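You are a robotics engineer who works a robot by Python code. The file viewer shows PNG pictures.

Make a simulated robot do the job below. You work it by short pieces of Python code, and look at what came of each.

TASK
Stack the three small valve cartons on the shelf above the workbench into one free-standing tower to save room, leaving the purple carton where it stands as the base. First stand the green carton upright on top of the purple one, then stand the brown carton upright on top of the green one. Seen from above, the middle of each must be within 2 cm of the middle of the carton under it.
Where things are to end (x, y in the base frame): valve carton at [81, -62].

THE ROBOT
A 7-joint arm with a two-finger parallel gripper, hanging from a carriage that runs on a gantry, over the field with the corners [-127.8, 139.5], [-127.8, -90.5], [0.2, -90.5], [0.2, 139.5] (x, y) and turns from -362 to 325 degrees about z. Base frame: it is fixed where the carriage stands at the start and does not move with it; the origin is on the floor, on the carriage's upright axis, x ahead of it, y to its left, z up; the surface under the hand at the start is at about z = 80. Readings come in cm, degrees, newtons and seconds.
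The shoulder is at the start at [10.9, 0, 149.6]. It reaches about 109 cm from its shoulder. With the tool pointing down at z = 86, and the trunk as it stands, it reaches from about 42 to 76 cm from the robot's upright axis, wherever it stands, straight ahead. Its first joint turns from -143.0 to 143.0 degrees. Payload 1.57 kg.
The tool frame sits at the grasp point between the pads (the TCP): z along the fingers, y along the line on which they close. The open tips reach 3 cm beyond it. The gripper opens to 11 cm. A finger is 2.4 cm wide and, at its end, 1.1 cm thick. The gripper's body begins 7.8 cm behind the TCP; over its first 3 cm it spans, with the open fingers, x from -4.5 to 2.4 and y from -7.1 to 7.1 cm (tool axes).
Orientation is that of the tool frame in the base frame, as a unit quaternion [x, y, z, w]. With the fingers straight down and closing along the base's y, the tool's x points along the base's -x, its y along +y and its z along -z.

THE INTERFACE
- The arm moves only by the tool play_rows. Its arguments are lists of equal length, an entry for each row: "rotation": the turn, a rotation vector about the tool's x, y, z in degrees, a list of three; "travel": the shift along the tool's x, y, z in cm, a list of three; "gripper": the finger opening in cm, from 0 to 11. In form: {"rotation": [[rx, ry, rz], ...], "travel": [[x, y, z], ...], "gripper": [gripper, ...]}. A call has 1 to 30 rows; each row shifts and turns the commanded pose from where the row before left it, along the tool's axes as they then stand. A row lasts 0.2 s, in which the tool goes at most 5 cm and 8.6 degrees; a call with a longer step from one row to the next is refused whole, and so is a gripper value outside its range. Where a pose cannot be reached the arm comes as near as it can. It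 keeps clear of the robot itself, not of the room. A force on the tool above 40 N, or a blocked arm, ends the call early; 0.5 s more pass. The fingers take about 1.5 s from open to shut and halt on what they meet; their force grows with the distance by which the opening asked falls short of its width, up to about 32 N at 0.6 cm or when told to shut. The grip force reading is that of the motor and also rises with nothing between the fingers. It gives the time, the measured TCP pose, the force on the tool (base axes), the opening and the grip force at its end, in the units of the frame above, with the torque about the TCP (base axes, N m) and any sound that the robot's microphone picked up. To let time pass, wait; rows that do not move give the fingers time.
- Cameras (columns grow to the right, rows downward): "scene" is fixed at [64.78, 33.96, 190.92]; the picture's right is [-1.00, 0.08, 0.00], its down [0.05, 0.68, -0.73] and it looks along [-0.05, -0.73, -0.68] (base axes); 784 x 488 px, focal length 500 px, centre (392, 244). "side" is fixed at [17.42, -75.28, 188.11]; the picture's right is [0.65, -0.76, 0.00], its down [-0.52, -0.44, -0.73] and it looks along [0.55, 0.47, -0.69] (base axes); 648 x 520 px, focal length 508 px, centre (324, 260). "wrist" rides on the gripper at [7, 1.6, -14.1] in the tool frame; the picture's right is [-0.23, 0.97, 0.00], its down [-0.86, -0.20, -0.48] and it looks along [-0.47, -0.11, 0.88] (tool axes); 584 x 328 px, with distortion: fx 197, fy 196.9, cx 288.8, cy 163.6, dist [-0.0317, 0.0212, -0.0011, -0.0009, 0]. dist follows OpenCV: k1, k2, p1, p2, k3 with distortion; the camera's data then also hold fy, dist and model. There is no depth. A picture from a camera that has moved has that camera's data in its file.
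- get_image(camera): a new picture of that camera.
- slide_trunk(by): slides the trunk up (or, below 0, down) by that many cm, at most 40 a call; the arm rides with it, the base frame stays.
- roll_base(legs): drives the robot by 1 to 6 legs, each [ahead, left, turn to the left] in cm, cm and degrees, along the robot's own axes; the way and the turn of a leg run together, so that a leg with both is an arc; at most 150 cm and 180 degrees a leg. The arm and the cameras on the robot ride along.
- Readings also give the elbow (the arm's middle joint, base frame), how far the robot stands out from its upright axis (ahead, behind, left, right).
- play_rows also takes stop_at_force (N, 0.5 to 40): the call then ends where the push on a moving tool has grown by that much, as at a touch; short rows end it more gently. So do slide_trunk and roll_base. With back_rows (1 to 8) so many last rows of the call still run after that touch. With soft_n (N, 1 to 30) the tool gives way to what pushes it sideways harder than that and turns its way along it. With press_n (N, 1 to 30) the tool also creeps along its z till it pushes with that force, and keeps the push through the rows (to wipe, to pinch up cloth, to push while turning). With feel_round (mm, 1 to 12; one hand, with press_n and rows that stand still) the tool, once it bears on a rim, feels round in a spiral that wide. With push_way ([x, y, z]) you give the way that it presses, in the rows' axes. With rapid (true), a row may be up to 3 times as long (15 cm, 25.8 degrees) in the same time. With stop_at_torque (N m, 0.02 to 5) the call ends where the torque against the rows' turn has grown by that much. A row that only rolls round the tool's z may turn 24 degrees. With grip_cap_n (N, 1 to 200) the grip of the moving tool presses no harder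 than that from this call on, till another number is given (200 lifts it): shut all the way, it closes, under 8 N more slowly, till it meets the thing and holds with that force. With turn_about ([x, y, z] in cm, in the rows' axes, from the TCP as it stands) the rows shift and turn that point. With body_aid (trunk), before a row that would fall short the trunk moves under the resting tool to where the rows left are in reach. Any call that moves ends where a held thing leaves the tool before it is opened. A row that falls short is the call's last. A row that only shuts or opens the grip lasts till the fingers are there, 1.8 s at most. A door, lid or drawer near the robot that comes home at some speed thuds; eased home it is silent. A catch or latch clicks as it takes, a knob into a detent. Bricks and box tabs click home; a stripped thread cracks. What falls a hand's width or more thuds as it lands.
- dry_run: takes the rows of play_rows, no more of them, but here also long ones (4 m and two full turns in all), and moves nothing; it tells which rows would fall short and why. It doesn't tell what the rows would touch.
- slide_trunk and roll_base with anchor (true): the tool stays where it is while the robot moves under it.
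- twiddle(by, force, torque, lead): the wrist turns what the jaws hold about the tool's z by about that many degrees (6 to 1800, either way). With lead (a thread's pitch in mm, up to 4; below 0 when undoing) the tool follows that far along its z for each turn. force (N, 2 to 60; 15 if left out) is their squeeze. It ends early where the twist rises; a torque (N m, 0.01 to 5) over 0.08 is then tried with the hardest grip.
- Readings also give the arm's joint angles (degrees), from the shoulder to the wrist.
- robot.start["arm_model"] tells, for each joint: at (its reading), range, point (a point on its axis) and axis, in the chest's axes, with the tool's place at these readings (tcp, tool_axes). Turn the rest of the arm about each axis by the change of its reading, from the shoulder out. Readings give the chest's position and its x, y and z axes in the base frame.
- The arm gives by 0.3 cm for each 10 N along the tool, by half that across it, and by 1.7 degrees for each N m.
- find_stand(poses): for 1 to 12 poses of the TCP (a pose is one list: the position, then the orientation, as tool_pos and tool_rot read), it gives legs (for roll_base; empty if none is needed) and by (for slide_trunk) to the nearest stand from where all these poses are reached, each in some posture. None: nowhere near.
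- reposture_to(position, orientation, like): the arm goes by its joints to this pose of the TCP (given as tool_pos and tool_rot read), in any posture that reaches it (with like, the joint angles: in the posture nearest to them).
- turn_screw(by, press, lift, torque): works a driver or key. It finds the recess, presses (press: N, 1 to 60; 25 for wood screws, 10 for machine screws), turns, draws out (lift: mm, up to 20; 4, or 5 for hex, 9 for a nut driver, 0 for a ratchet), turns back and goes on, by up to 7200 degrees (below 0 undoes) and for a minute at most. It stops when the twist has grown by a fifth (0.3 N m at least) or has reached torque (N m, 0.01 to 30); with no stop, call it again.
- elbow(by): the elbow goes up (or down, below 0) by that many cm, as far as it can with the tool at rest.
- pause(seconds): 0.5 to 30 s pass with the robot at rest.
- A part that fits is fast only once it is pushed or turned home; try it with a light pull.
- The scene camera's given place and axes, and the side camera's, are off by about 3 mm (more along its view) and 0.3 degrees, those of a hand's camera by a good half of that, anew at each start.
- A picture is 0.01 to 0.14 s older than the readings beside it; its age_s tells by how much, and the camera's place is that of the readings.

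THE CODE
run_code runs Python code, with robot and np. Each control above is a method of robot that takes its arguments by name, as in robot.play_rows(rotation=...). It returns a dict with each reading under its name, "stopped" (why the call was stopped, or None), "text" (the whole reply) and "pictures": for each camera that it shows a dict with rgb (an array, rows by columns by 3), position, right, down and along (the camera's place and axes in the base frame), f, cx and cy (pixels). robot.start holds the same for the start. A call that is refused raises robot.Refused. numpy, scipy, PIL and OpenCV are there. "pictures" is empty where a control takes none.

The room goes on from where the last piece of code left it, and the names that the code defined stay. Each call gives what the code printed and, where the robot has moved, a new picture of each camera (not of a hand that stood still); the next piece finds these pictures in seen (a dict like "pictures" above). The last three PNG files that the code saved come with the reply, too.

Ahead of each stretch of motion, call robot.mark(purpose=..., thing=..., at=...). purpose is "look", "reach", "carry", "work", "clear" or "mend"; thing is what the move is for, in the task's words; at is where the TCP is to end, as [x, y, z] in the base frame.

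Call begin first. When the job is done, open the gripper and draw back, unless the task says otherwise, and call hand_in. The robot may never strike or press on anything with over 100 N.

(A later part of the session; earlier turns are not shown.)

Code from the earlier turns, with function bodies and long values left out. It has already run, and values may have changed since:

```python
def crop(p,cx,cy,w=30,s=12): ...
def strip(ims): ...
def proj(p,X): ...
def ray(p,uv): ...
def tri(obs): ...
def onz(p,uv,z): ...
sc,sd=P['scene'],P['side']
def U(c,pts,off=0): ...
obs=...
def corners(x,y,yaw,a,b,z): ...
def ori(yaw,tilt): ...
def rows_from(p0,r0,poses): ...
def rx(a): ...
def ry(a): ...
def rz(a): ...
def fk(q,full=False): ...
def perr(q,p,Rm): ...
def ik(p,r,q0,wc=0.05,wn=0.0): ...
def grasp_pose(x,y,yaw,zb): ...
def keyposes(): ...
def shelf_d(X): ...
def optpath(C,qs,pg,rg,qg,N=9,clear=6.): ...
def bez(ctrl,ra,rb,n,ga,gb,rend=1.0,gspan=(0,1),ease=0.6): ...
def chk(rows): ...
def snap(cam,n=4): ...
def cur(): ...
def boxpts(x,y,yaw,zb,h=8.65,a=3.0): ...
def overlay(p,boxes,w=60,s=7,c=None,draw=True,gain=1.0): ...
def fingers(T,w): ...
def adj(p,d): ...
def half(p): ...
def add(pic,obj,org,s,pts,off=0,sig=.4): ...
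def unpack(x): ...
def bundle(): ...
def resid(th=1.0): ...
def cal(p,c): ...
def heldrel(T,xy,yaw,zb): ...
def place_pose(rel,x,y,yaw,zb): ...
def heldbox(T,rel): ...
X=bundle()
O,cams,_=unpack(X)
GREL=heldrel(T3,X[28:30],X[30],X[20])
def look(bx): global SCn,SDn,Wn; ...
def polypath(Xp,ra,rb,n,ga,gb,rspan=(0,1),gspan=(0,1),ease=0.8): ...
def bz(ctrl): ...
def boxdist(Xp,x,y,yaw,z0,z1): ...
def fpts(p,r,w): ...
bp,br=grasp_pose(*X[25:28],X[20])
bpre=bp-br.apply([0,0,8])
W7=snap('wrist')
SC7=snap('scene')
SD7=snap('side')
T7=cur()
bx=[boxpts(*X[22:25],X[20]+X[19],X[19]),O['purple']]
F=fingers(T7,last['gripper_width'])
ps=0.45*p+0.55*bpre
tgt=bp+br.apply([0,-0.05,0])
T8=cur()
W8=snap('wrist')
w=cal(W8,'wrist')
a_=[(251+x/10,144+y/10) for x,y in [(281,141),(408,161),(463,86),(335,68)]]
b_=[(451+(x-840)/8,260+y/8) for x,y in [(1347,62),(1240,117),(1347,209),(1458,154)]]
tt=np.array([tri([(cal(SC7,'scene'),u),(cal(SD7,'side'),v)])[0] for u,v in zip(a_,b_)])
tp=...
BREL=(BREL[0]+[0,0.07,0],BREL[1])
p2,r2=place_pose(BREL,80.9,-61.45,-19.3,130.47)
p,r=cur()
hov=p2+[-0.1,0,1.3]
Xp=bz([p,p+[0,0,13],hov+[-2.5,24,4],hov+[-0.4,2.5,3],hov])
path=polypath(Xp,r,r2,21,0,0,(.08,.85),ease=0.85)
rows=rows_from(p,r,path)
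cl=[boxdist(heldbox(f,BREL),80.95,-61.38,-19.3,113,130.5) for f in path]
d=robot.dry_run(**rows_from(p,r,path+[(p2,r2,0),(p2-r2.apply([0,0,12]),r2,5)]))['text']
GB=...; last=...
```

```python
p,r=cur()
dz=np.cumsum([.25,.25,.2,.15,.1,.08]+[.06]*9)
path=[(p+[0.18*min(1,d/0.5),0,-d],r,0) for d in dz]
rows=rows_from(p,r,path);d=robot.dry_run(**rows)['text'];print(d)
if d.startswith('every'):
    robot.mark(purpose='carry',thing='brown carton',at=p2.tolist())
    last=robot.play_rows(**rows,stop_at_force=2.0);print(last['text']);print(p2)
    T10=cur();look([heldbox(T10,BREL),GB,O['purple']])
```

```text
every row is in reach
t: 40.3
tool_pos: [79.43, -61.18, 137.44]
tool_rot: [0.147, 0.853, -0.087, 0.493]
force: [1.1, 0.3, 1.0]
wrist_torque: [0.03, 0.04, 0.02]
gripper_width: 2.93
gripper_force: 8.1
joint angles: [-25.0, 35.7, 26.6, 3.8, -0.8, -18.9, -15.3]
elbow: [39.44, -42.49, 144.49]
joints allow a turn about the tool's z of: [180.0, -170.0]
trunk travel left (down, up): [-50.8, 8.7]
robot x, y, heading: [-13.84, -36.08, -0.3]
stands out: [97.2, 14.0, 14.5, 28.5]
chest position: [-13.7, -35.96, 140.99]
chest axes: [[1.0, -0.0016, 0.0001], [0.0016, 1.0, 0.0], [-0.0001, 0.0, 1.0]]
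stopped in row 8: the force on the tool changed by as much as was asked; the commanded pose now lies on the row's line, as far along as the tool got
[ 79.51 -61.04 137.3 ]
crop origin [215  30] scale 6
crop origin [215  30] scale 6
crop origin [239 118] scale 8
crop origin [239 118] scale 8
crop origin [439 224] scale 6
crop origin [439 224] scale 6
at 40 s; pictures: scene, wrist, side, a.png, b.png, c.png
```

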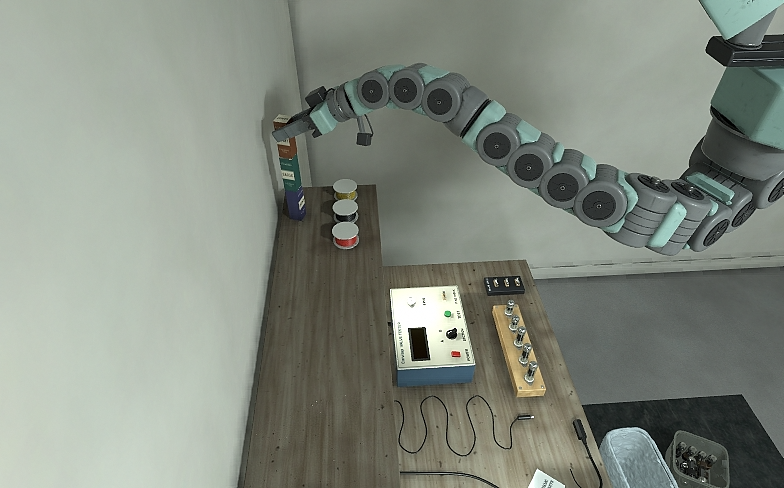

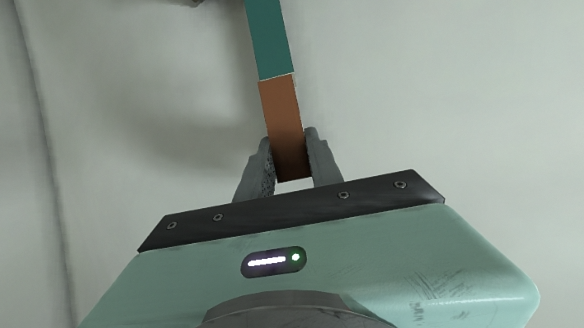

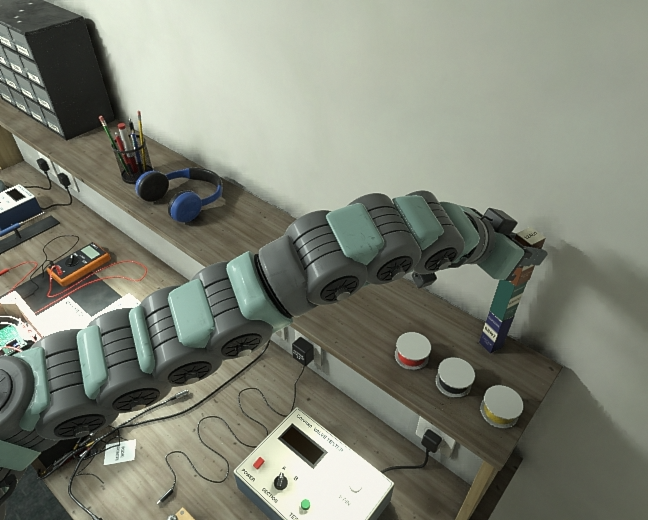

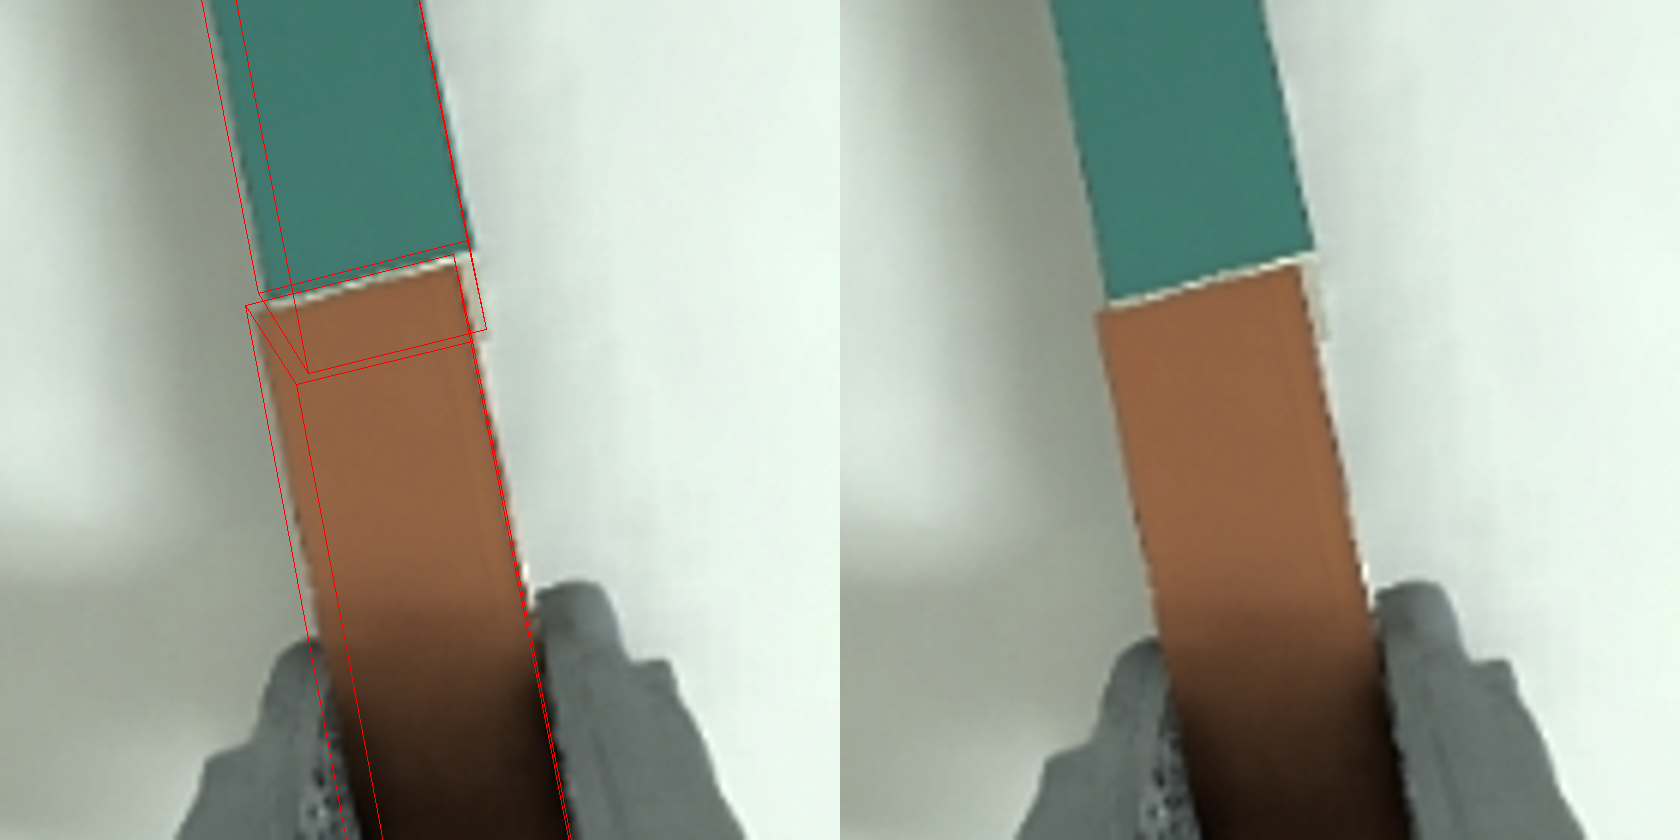

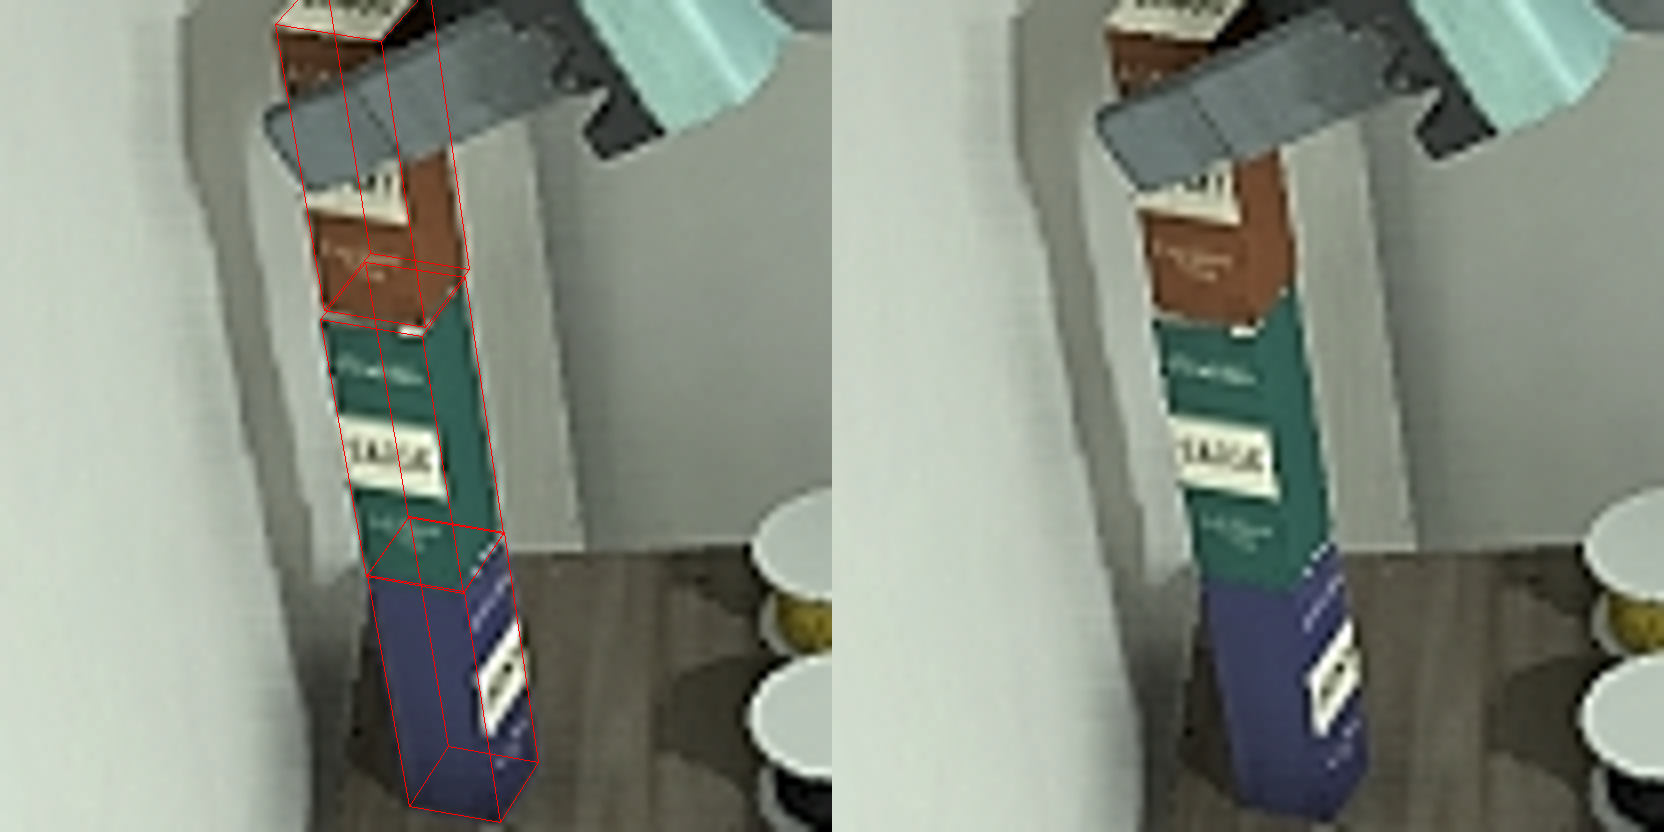

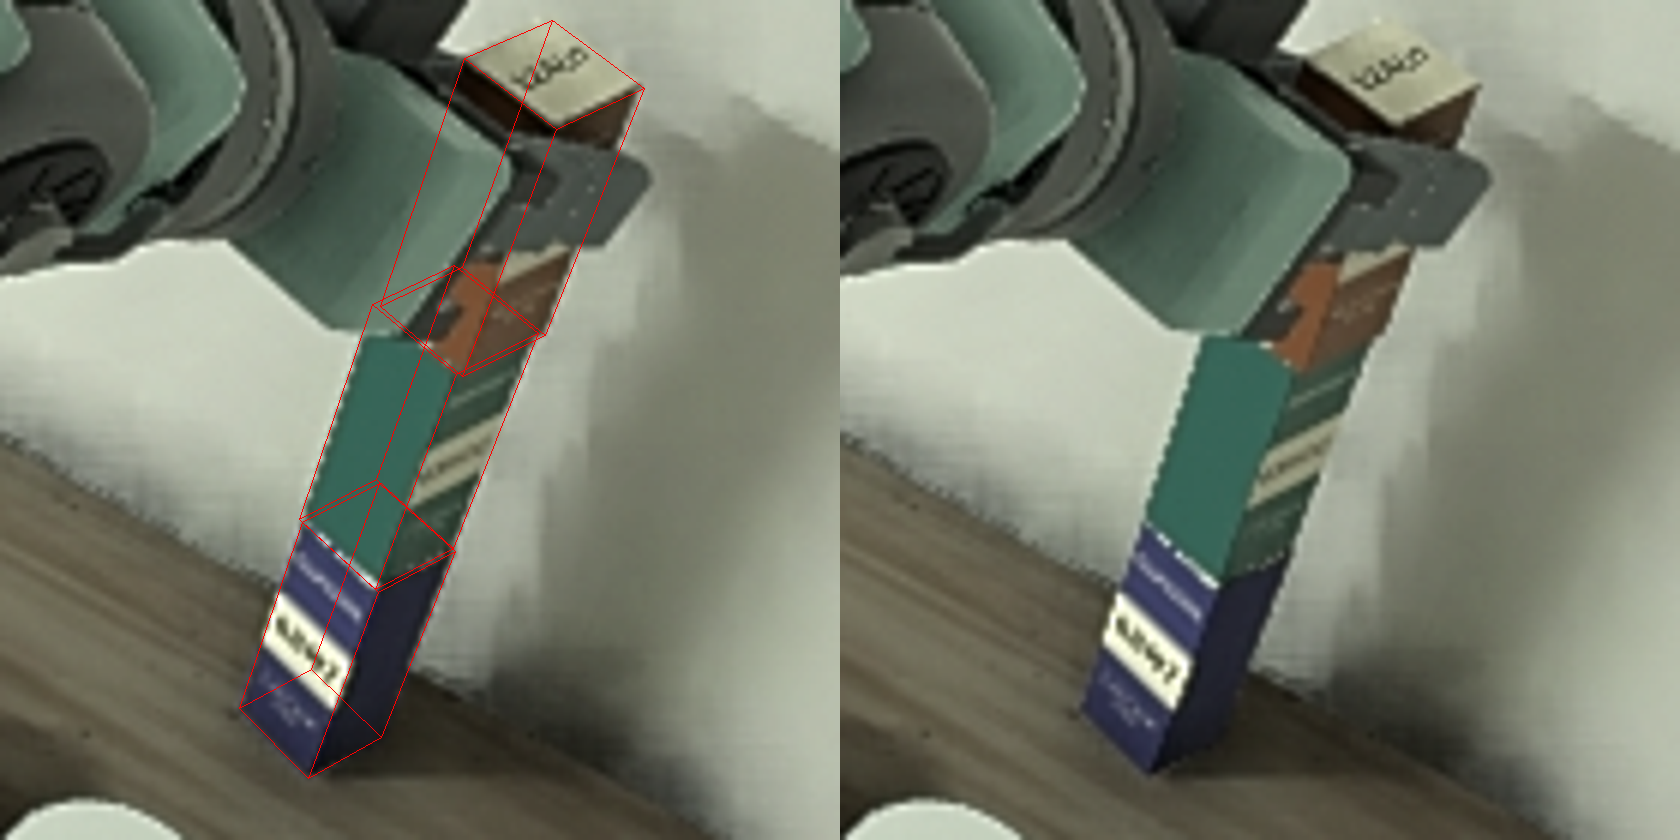

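```python
p,r=cur();hz=r.apply([0,0,1]);hz[2]=0;hz/=np.linalg.norm(hz)
end=p-13*hz
path=polypath(bz([p,end]),r,r,10,5.0,9.0,gspan=(.08,.9),ease=0.85);rows=rows_from(p,r,path);chk(rows)
d=robot.dry_run(**rows)['text'];print(d)
if d.startswith('every'):
    robot.mark(purpose='clear',thing='brown carton',at=end.tolist())
    last=robot.play_rows(rotation=[[0,0,0]]*2,travel=[[0,0,0]]*2,gripper=[3.6,5.0]);print(last['gripper_width'],last['stopped'])
    if last['gripper_width']>4.7:
        last=robot.play_rows(**rows);print(last['text'])
SCf=snap('scene');SDf=snap('side')
bx=[heldbox(T10,BREL),GB,O['purple']]
strip([overlay(cal(SCf,'scene'),bx,60,8,draw=False,gain=1.3),overlay(cal(SDf,'side'),bx,70,7,draw=False,gain=1.3)]).save('a.png')
```

```text
n 10 max step 2.33 0.0
every row is in reach
5.02 None
t: 43.9
tool_pos: [67.27, -56.74, 137.44]
tool_rot: [0.143, 0.854, -0.084, 0.492]
force: [-0.1, 1.5, 0.3]
wrist_torque: [-0.01, 0.03, -0.01]
gripper_width: 8.99
gripper_force: 0.1
joint angles: [-7.7, 21.8, 28.8, 24.1, 35.0, -34.4, 14.6]
elbow: [32.35, -50.4, 133.26]
joints allow a turn about the tool's z of: [160.0, -180.0]
trunk travel left (down, up): [-50.8, 8.7]
robot x, y, heading: [-13.84, -36.08, -0.3]
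stands out: [85.9, 14.0, 10.0, 27.0]
chest position: [-13.7, -35.96, 140.97]
chest axes: [[1.0, -0.0016, 0.0], [0.0016, 1.0, 0.0], [0.0, 0.0, 1.0]]
crop origin [231 110] scale 8
crop origin [439 224] scale 7
at 44 s; pictures: scene, wrist, side, a.png
```

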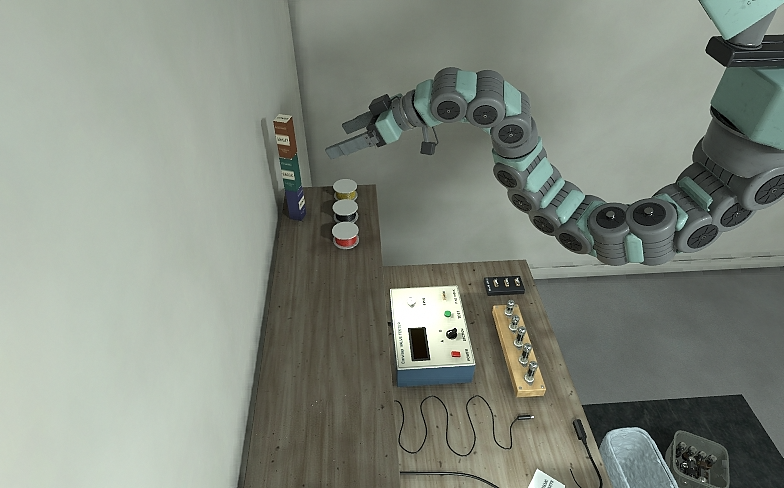

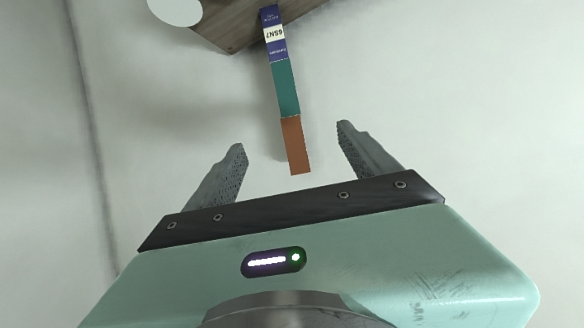

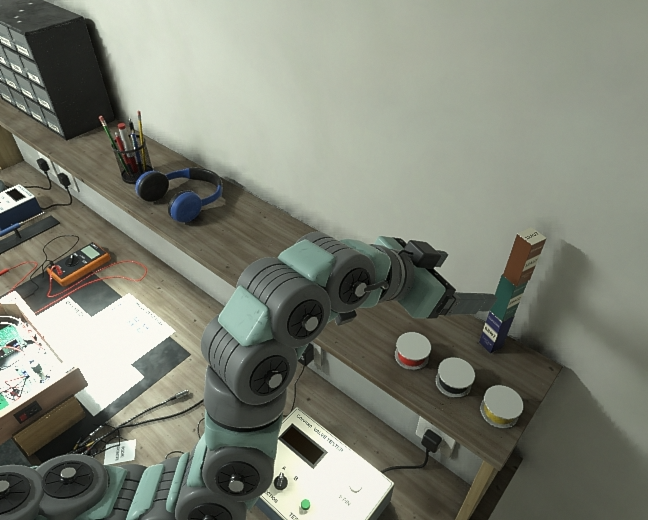

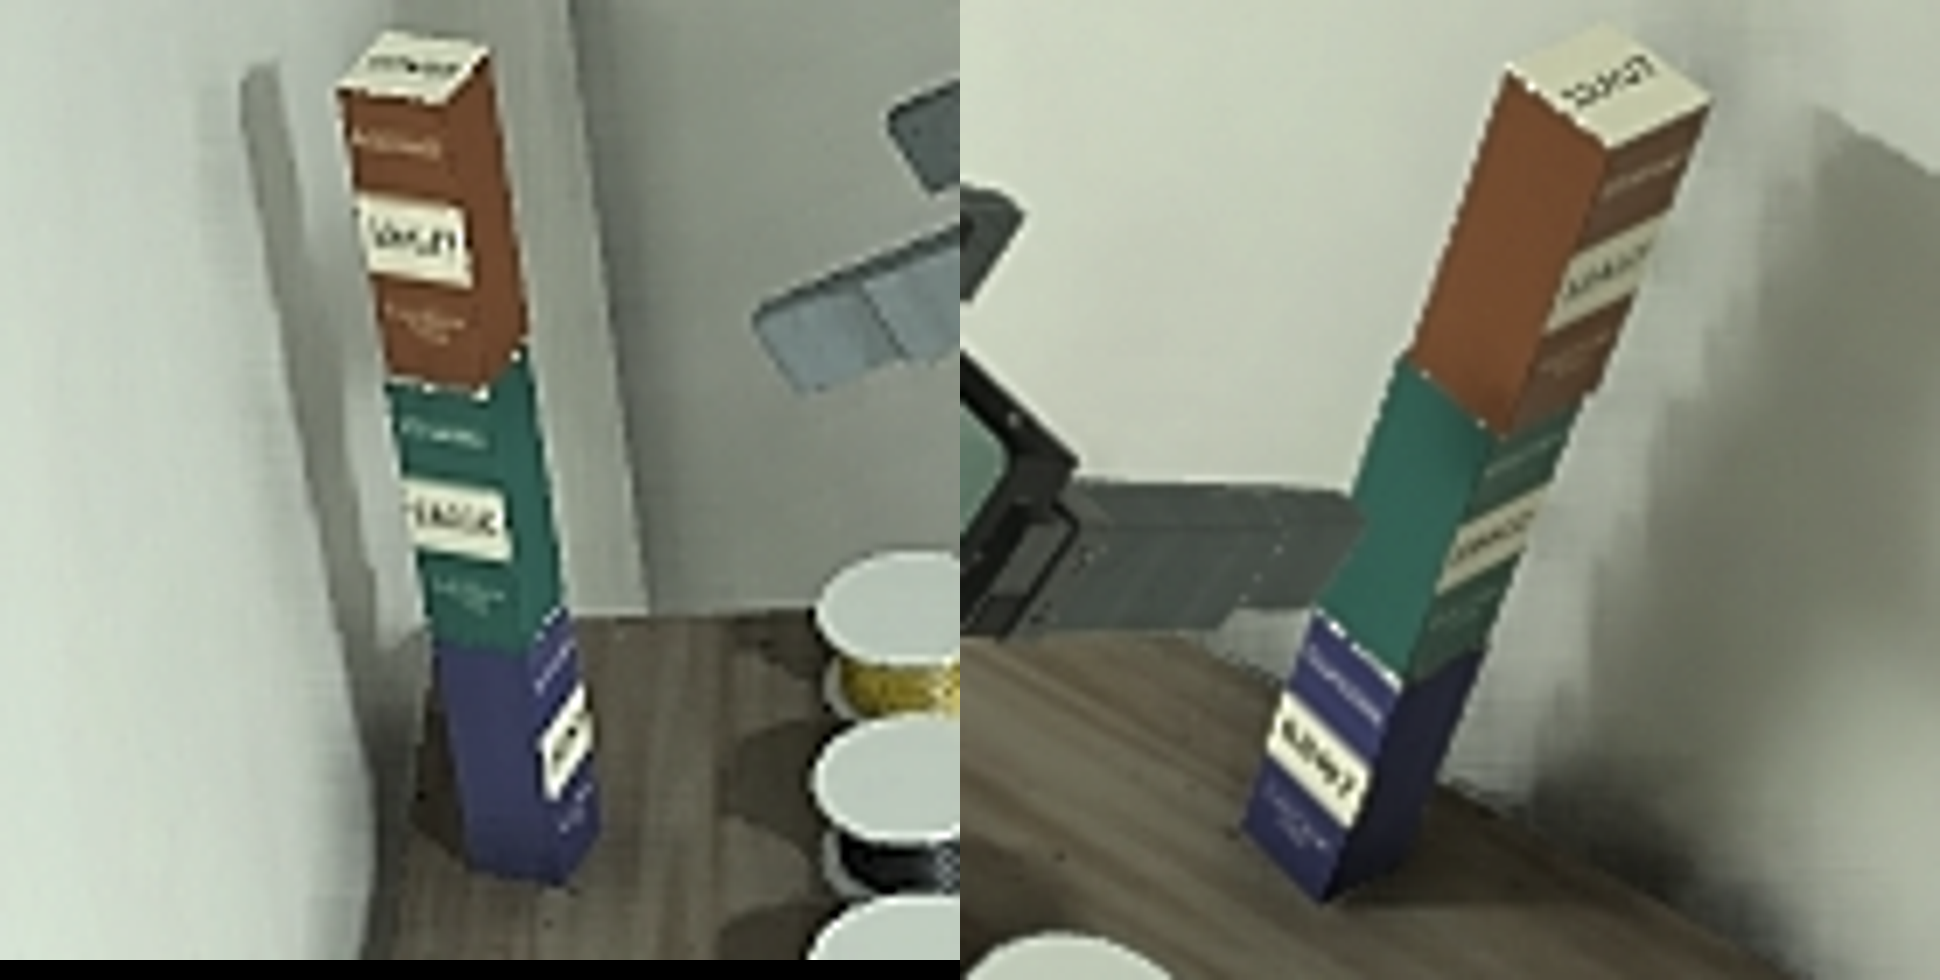

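```python
a_=[(231+x/8,110+y/8) for x,y in [(335,87),(443,104),(492,44),(385,29)]]
b_=[(439+(x-960)/7,224+y/7) for x,y in [(1603,22),(1504,68),(1606,149),(1710,101)]]
tb=np.array([tri([(cal(SCf,'scene'),u),(cal(SDf,'side'),v)])[0] for u,v in zip(a_,b_)])
print(tb);print('purple',tp.mean(0),'green',tt.mean(0),'brown',tb.mean(0))
print('offsets',np.linalg.norm((tt.mean(0)-tp.mean(0))[:2]),np.linalg.norm((tb.mean(0)-tt.mean(0))[:2]))
```

```text
[[ 82.78 -60.67 139.32]
 [ 79.96 -59.71 139.29]
 [ 78.86 -62.47 139.4 ]
 [ 81.73 -63.49 139.39]]
purple [ 80.92 -61.47 121.74] green [ 80.94 -61.31 130.51] brown [ 80.83 -61.58 139.35]
offsets 0.16780401615231424 0.29829611156143065
at 44 s; pictures: none, as the robot has not moved
```

Request:
hand_in()

```text
Handed in.
```

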